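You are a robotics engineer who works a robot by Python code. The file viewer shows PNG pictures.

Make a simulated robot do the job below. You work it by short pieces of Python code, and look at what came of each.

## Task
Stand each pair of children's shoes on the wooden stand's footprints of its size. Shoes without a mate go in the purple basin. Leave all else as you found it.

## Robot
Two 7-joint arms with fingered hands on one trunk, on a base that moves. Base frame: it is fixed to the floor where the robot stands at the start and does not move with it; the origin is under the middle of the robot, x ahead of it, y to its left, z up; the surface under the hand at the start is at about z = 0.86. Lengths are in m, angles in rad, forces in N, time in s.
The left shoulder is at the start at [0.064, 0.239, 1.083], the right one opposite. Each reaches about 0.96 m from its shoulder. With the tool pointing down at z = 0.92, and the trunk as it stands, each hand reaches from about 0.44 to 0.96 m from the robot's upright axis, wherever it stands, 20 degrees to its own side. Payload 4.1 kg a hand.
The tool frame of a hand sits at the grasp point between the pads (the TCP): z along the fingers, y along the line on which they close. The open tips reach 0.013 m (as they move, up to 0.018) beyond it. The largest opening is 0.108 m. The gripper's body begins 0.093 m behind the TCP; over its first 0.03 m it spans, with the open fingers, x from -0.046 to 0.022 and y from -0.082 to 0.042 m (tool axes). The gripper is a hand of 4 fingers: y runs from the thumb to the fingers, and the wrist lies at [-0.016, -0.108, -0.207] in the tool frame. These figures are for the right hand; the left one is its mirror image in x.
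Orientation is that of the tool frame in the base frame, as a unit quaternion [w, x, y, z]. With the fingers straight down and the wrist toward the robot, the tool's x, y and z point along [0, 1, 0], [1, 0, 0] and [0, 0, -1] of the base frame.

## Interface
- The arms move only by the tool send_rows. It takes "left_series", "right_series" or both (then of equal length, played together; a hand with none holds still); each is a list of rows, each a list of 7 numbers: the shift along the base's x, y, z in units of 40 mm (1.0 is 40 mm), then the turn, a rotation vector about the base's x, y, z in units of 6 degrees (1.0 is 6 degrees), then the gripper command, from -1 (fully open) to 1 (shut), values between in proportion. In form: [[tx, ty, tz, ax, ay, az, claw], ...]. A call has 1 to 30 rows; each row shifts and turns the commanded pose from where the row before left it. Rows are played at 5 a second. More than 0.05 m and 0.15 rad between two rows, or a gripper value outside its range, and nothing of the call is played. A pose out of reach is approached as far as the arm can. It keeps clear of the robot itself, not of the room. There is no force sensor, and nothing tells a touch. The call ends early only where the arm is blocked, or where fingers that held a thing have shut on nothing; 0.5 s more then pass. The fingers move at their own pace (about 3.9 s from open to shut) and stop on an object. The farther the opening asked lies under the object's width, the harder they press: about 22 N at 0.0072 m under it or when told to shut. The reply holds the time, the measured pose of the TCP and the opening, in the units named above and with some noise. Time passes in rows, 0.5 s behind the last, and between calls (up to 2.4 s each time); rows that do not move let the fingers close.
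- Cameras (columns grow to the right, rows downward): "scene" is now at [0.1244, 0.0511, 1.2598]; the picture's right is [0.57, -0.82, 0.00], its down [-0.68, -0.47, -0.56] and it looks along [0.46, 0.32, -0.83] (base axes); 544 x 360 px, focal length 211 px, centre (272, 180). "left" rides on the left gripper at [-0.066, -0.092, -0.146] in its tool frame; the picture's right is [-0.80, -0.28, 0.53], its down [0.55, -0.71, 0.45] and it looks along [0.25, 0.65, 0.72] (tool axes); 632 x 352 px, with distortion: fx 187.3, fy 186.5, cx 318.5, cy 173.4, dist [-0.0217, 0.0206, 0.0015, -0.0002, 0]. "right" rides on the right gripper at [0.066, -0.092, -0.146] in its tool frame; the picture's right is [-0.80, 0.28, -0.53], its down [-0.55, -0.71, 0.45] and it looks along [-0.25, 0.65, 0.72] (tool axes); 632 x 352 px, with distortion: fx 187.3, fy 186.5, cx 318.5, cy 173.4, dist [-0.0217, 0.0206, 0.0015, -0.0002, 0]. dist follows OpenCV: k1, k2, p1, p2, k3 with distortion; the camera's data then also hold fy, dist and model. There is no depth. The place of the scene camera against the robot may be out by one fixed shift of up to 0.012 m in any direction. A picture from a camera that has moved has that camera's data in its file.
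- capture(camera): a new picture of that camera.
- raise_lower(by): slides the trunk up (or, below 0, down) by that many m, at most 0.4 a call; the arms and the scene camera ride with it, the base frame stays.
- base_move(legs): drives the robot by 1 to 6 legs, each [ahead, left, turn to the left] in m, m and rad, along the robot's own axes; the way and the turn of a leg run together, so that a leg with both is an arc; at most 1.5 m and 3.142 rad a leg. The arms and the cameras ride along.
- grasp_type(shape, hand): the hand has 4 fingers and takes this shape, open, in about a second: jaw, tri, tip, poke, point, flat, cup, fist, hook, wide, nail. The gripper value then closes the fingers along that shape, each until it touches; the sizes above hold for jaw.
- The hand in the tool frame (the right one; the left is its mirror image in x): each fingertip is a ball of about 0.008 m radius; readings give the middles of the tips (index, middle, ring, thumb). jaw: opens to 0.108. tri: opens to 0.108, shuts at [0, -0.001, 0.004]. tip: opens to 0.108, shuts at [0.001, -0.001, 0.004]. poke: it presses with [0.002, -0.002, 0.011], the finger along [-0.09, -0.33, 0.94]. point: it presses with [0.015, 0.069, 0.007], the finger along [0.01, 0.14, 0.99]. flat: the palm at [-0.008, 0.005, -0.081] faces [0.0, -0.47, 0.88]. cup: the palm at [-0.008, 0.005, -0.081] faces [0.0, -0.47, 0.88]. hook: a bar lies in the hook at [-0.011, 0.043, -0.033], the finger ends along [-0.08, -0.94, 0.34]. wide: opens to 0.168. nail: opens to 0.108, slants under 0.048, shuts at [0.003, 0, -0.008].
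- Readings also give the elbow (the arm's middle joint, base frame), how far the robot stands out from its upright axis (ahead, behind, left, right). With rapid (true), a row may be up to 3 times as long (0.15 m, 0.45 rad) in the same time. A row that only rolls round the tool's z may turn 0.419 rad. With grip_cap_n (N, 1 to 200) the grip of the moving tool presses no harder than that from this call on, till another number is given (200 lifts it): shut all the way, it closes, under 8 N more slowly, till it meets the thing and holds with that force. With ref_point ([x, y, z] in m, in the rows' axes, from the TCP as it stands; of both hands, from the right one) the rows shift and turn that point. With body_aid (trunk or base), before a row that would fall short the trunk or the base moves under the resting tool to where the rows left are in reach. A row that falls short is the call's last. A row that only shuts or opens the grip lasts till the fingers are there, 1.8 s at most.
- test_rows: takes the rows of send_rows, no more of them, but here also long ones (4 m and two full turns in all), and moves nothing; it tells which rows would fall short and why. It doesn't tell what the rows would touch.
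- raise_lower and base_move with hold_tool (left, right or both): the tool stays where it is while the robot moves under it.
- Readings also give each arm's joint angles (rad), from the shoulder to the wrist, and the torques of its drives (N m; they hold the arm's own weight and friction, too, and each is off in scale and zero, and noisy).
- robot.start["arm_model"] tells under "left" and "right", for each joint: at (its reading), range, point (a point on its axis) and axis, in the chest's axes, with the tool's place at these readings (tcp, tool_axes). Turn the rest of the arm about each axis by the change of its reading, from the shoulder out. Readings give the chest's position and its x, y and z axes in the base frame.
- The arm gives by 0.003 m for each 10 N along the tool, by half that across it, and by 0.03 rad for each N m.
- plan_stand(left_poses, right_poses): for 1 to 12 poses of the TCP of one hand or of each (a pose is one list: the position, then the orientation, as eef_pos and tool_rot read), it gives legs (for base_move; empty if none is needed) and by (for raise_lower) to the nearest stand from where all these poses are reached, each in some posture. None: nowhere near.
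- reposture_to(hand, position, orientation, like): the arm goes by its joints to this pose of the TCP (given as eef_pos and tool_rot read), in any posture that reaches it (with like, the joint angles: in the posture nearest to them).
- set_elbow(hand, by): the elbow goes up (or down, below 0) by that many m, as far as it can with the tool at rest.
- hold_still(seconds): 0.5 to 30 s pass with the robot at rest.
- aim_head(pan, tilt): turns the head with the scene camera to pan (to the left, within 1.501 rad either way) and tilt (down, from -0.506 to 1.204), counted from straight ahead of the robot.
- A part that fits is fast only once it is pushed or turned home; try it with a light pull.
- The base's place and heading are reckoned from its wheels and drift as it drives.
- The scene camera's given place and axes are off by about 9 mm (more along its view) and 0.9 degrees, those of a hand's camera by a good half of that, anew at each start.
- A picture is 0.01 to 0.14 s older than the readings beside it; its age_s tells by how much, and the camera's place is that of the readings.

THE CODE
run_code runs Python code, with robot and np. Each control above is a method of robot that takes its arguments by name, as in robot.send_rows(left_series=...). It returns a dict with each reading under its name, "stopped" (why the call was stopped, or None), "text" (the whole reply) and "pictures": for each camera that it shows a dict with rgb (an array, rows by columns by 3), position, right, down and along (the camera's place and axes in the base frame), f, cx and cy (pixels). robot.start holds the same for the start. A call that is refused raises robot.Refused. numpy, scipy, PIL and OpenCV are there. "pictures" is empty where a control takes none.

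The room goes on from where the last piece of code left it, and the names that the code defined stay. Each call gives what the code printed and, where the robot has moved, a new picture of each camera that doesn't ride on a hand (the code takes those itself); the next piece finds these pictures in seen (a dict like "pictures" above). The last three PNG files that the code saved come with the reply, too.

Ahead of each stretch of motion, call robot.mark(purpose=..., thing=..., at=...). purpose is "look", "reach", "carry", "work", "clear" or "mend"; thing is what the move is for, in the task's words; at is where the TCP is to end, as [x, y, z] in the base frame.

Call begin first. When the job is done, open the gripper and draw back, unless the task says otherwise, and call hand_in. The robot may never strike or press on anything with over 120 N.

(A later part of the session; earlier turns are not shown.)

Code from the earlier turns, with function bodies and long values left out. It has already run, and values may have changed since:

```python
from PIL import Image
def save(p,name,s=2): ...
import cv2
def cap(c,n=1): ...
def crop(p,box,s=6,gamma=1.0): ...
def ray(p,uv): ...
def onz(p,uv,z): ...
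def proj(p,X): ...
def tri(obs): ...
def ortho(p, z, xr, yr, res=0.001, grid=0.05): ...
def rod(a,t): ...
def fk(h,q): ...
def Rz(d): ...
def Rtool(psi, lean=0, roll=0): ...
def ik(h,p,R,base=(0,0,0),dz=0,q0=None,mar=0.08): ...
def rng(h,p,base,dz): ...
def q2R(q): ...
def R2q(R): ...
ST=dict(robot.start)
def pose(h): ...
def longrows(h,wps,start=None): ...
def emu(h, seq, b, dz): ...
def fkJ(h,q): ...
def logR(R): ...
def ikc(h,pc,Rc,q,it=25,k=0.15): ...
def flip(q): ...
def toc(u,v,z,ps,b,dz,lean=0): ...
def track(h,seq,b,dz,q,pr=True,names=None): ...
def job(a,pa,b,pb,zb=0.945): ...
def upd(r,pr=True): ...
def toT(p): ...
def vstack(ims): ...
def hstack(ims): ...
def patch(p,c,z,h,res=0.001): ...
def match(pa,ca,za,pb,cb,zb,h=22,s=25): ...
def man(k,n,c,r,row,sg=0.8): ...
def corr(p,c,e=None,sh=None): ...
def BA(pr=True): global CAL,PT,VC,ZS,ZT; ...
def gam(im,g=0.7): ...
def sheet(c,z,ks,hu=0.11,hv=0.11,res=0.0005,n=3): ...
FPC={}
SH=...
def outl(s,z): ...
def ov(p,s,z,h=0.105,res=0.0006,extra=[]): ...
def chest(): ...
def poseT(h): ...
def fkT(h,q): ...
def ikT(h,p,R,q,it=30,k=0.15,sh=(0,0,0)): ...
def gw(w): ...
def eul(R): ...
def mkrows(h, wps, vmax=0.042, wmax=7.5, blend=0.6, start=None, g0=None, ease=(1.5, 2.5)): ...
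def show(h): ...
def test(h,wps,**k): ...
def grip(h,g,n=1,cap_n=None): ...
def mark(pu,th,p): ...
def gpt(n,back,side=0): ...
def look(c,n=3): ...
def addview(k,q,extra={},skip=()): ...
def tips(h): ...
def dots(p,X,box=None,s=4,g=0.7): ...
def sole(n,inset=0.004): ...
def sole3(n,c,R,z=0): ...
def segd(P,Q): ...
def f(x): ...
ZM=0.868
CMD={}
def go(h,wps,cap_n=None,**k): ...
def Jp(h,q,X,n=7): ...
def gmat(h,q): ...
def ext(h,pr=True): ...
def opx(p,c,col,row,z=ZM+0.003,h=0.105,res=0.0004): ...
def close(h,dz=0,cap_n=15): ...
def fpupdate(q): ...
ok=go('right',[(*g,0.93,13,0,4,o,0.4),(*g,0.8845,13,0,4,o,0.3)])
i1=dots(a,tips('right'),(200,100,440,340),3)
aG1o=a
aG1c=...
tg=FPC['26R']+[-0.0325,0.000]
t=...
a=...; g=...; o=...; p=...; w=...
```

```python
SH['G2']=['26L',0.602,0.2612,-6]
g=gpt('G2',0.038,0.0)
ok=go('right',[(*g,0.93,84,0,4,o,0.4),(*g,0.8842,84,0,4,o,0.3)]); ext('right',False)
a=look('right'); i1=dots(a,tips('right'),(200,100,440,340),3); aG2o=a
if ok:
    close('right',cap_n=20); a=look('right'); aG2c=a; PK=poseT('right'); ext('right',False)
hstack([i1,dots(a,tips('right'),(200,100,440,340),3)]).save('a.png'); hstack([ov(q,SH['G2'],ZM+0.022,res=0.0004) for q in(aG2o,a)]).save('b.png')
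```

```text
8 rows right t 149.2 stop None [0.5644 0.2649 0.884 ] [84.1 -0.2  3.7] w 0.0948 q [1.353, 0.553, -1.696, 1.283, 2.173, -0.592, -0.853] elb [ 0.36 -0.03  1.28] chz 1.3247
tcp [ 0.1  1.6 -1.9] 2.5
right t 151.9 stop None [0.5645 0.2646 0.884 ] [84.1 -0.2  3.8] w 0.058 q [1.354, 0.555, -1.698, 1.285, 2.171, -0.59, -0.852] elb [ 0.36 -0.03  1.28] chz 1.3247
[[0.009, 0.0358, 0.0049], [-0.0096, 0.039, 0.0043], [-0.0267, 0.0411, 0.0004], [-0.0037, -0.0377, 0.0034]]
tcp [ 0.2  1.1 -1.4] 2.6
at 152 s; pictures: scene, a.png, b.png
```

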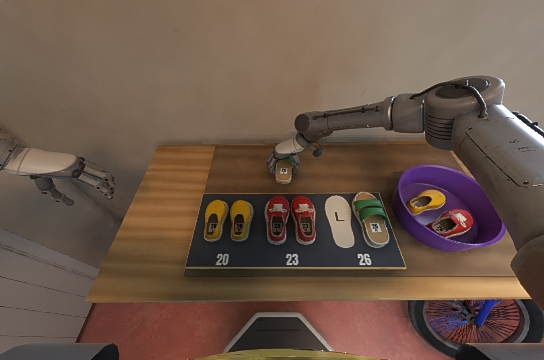

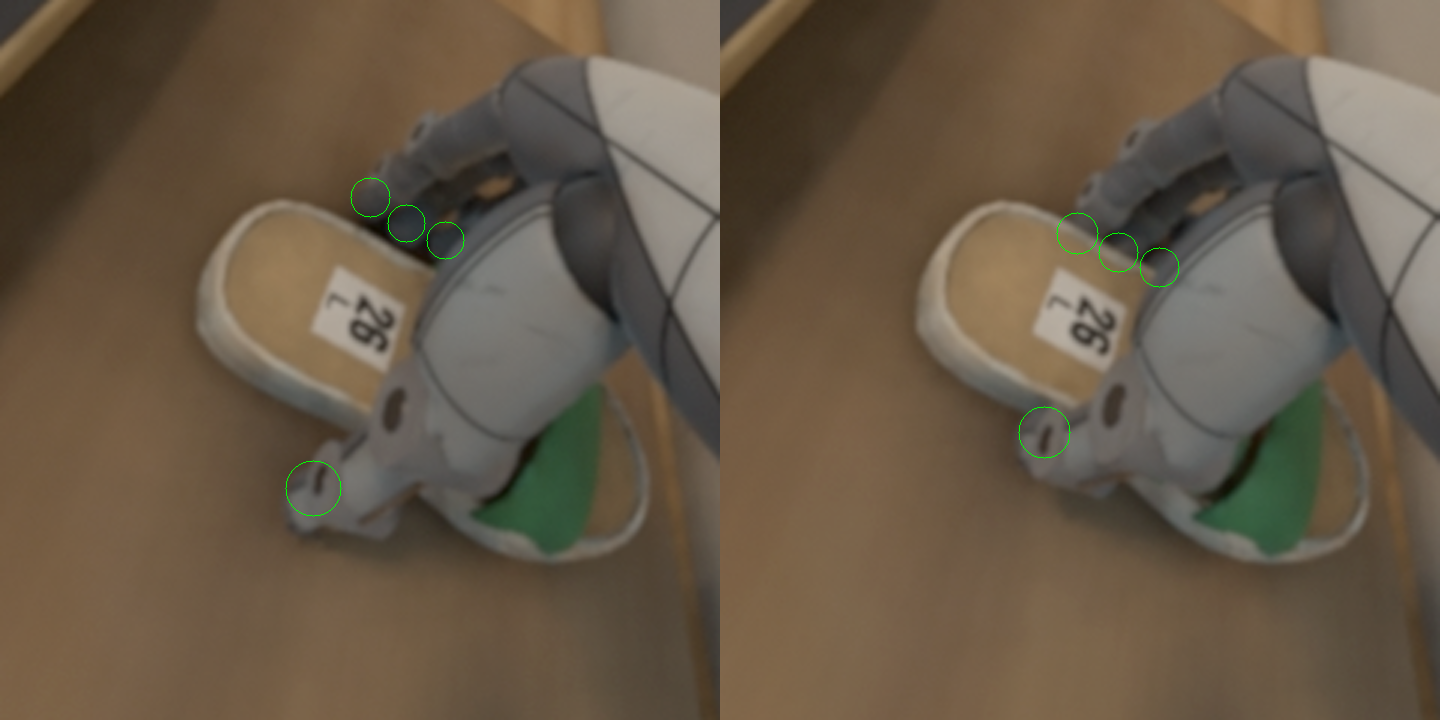

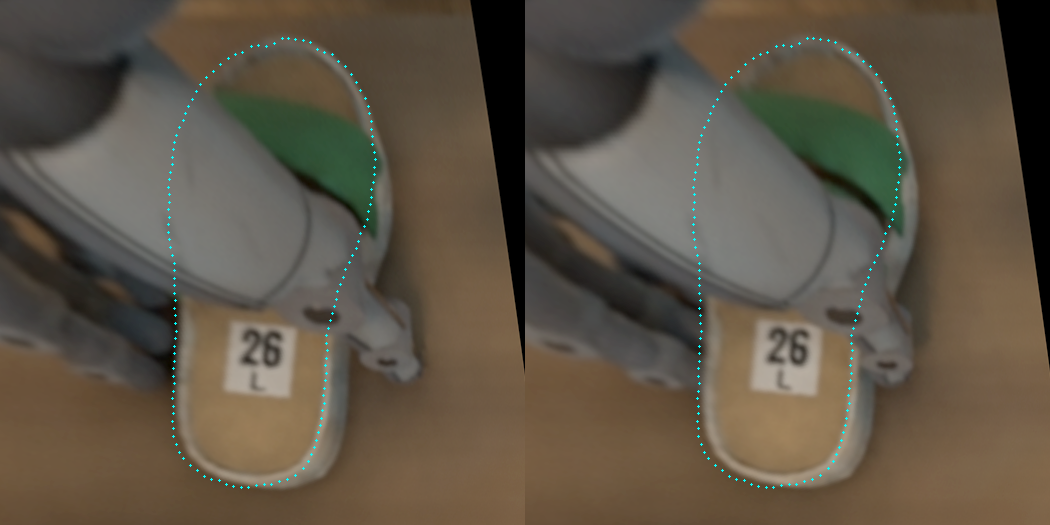

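```python
tg=FPC['26L']+[-0.038,0.0025]; p=CMD['right'][0]
w=[(p[0],p[1],0.985,84,0,4,1,0.6),(0.47,0.16,1.03,87,0,4,1),(*tg,1.02,89.5,0,3.5,1),(*tg,0.965,89.5,0,3.5,1,0.45)]
if test('right',w+[(*tg,0.93,90,0,4,1)]):
    mark('carry','green size 26 L sandal, to its footprint',[*tg,0.93])
    go('right',w); print(ST['right_fingertips'])
    a=look('right'); s=look('scene'); hstack([crop(aG2c,(200,100,440,340),3,0.7),dots(a,tips('right'),(160,100,440,350),3)]).save('a.png')
    t=['26L',*FPC['26L'],0]; zz=poseT('right')[0][2]-0.884+0.890
    hstack([ov(q,t,zz,res=0.0004) for q in (a,s)]+[ov(a,['26R',*FPC['26R'],0],ZS+0.022,res=0.0004,extra=[t])]).save('c.png')
```

```text
every row is in reach
17 rows right t 156.6 stop None [0.3061 0.0982 0.9645] [89.6  0.   3.5] w 0.0569 q [1.539, 1.262, -2.18, 2.391, 1.339, -0.23, -0.239] elb [ 0.23 -0.24  1.41] chz 1.3252
[[0.009, 0.0349, 0.0038], [-0.0102, 0.0393, 0.0046], [-0.0267, 0.0411, 0.0004], [-0.0043, -0.0389, 0.0031]]
at 157 s; pictures: scene, a.png, c.png
```

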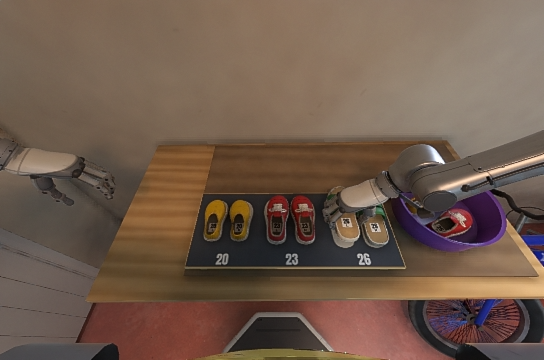

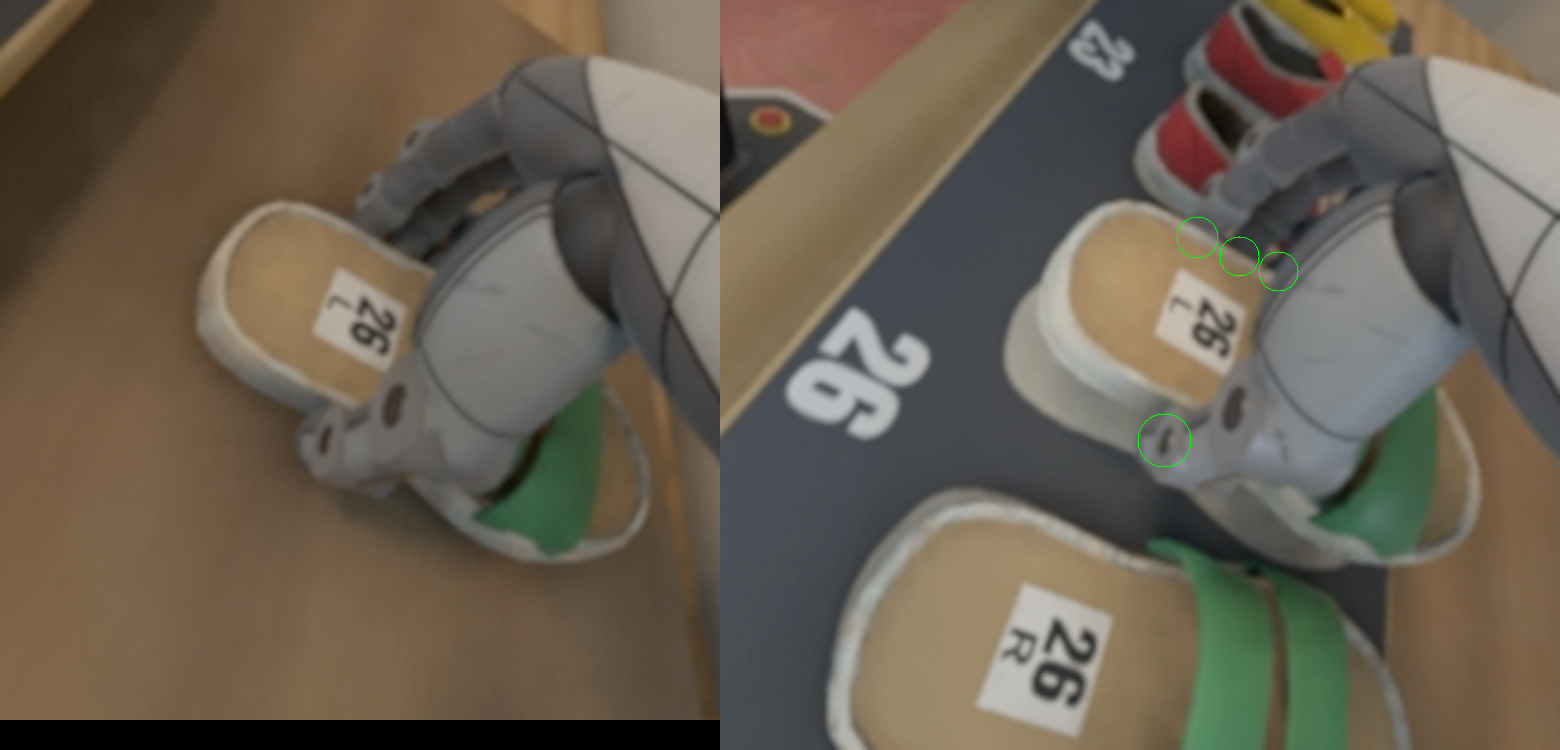

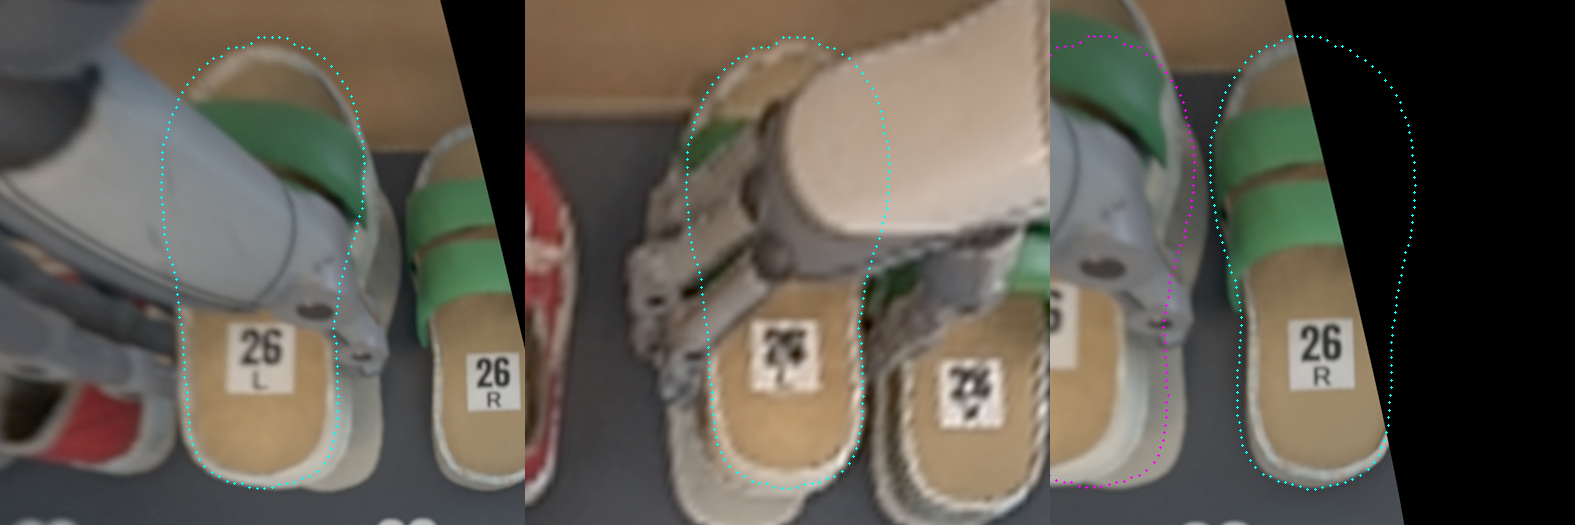

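```python
tg=tg+[0.0015,-0.0005]; o=gw(0.073); park=(0.40,-0.12,1.14)
w0=[(*tg,0.9308,89.5,0,3.2,1,0.25)]
w=[(tg[0]-0.005,tg[1]+0.001,0.955,89.5,0,3.2,o,0.35),(tg[0]-0.006,tg[1]+0.001,1.01,89.5,0,3.2,o,0.6),(*park,65,0,0,-1)]
if test('right',w0+w):
    if go('right',w0):
        ext('right',False)
        a=look('right',1); i1=dots(a,tips('right'),(160,100,440,350),3)
        mark('clear','green size 26 L sandal on its footprint',park)
        grip('right',o)
        a=look('right',1); hstack([i1,dots(a,tips('right'),(160,100,440,350),3)]).save('a.png')
        rows,Q=mkrows('right',w,start=CMD['right'])
        r=upd(robot.send_rows(right_series=rows,left_series=[[0,0,0,0,0,0,-1.0]]*len(rows)),False); show('right'); show('left')
    s=look('scene',6); crop(s,(150,130,530,300),4,0.8).save('b.png')
    im=np.array(gam(ortho(s,ZS+0.002,(0.19,0.47),(-0.08,0.56),0.0004,0)))
    for n in FPC:
        for q in outl([n,*FPC[n],0],0): cv2.circle(im,(int((0.56-q[1])/0.0004),int((0.47-q[0])/0.0004)),1,(0,255,255),-1)
    Image.fromarray(im).save('c.png')
```

```text
every row is in reach
6 rows right t 158.3 stop None [0.3075 0.0978 0.93  ] [89.6 -0.1  3.3] w 0.0569 q [1.41, 1.23, -2.131, 2.334, 1.208, -0.229, -0.182] elb [ 0.24 -0.24  1.38] chz 1.3252
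tcp [ 0.5  0.4 -1.1] 2.5
right t 159.8 stop None [0.3085 0.0979 0.9308] [89.7 -0.   3.1] w 0.0733 q [1.412, 1.232, -2.133, 2.332, 1.21, -0.227, -0.185] elb [ 0.24 -0.25  1.38] chz 1.3252
[[0.0089, 0.044, 0.0032], [-0.0104, 0.0447, 0.0044], [-0.028, 0.0451, 0.0003], [-0.0046, -0.0455, 0.0031]]
right t 162.8 stop None [ 0.4005 -0.1207  1.141 ] [65.3  0.1 -0.3] w 0.1035 q [1.761, 1.798, -1.89, 2.075, 2.276, -0.794, -0.869] elb [ 0.05 -0.3   1.46] chz 1.3246
left t 162.8 stop None [0.3187 0.7548 1.0788] [-70.1   0.   -5. ] w 0.1032 q [1.028, 1.883, -1.319, 2.011, 2.431, -0.923, -1.208] elb [0.01 0.89 1.44] chz 1.3246
at 163 s; pictures: scene, a.png, b.png, c.png
```

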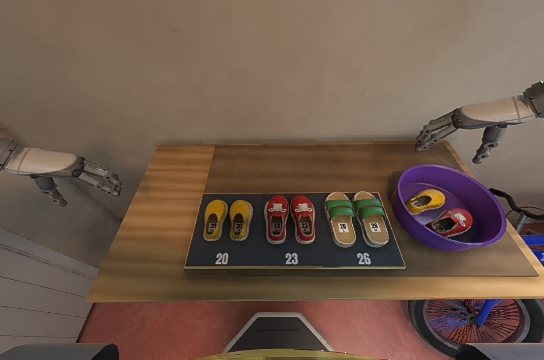

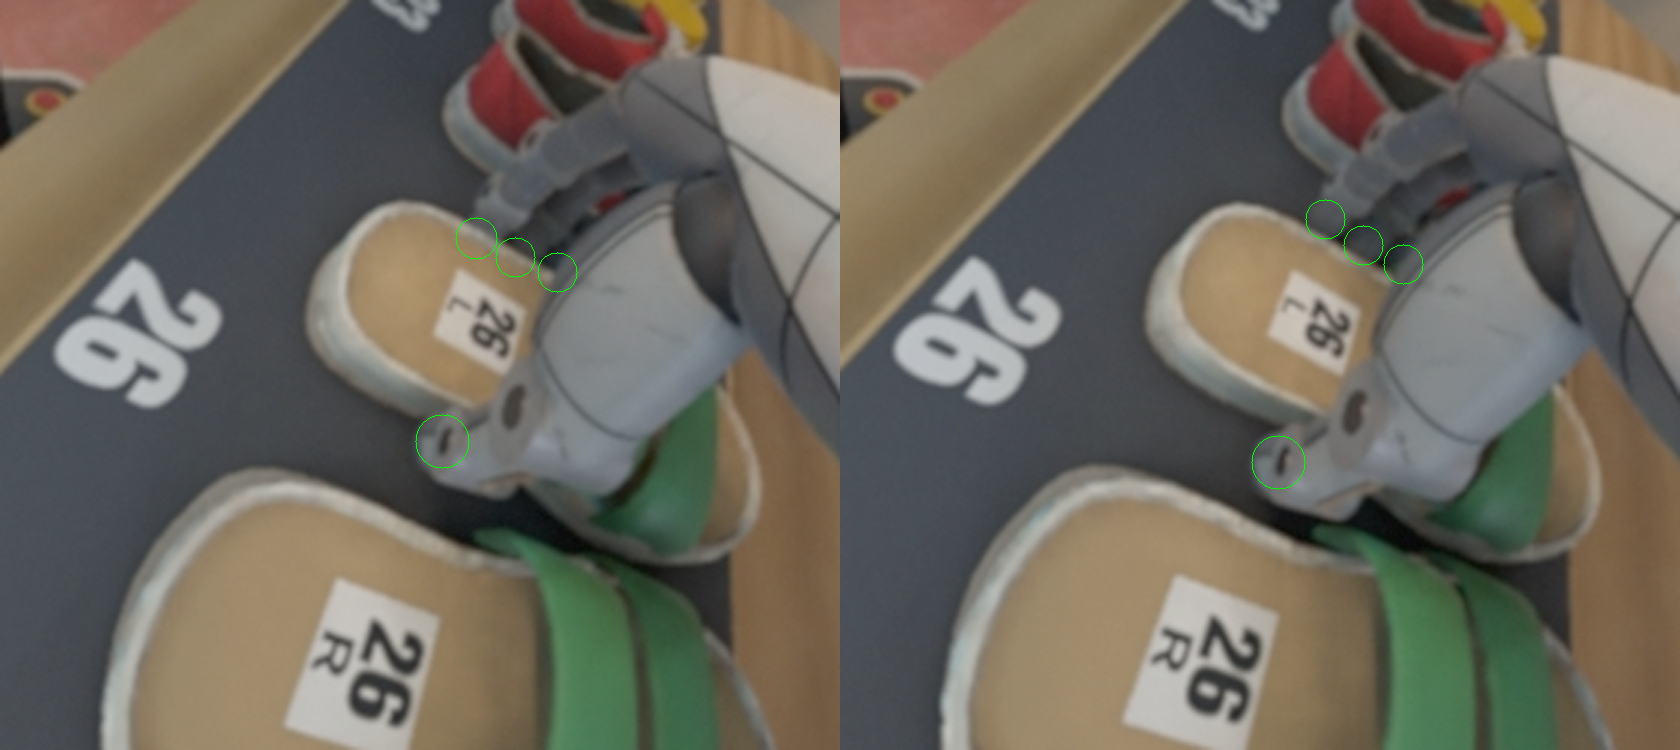

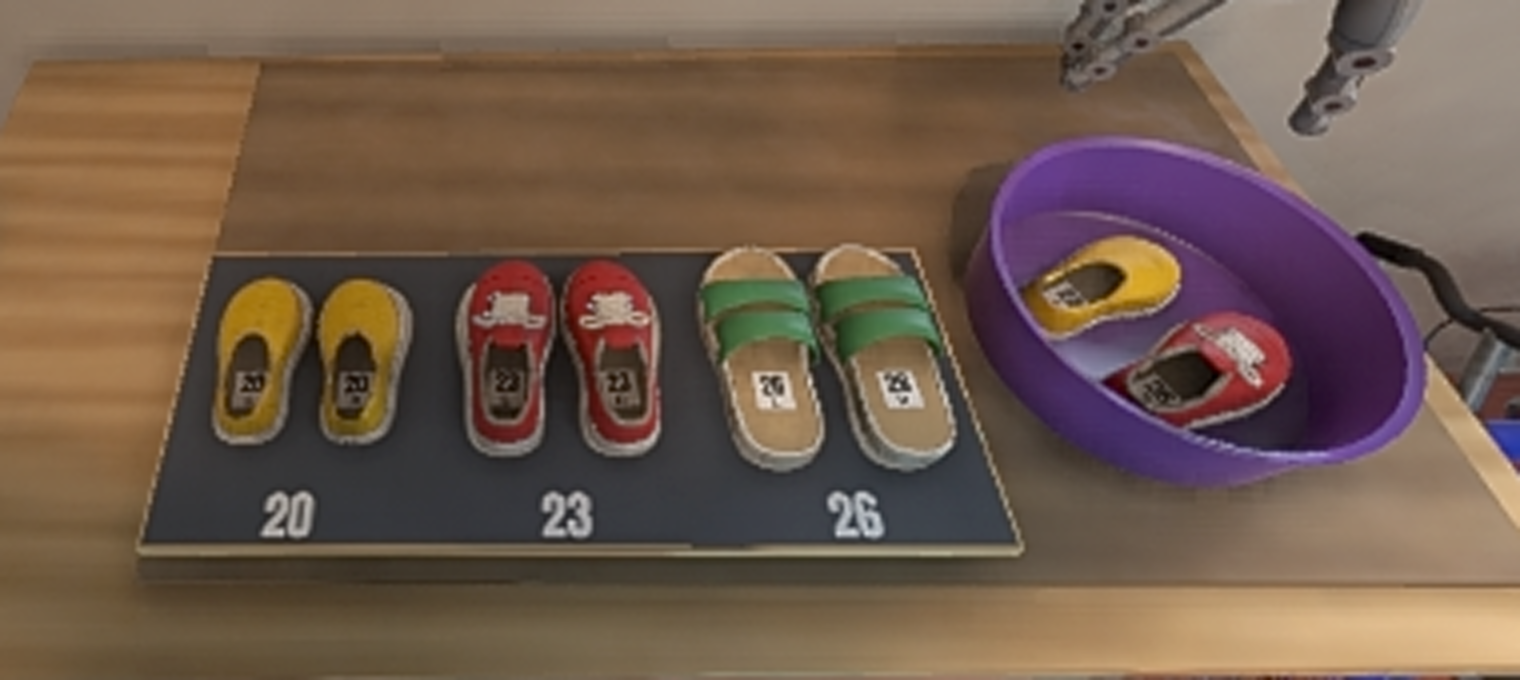

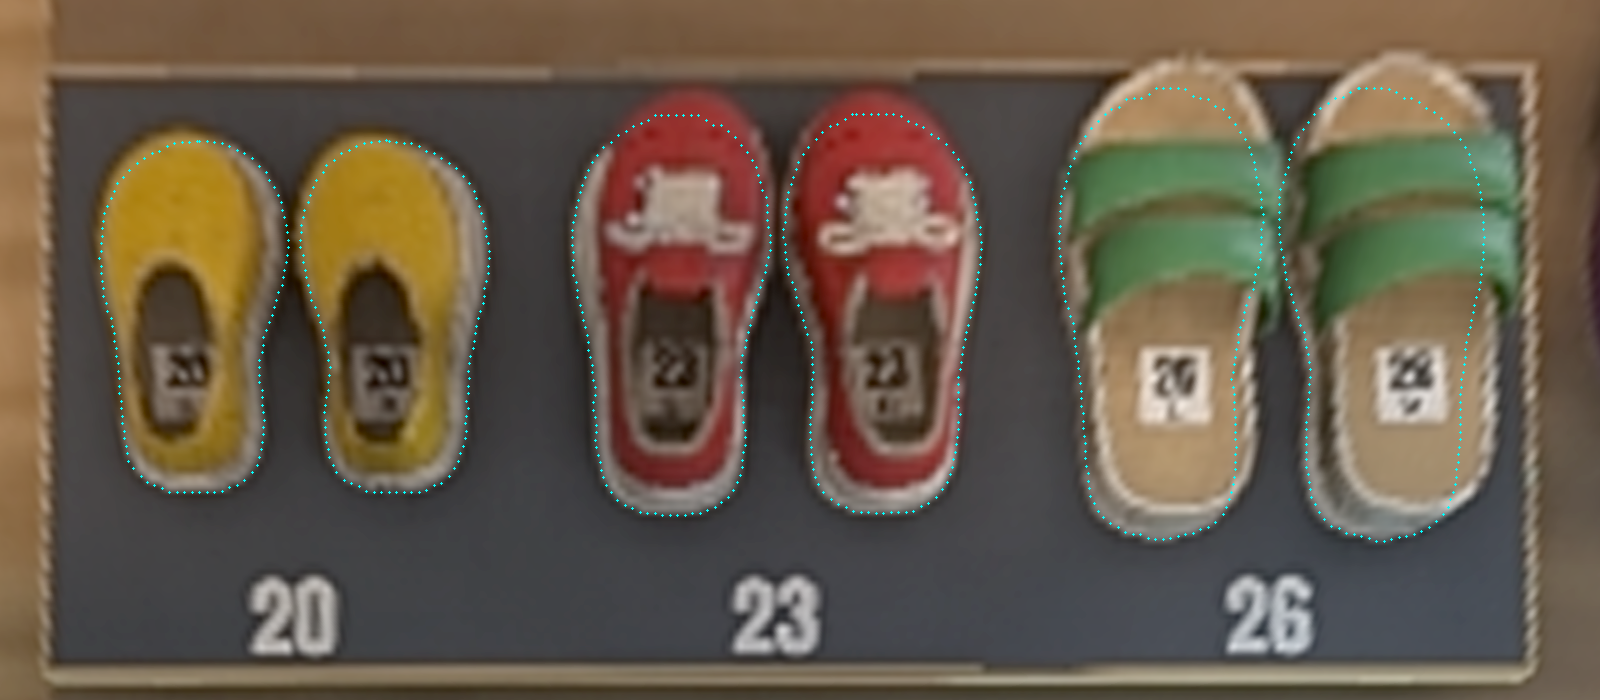

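Request:
hand_in()

```text
Handed in.
```

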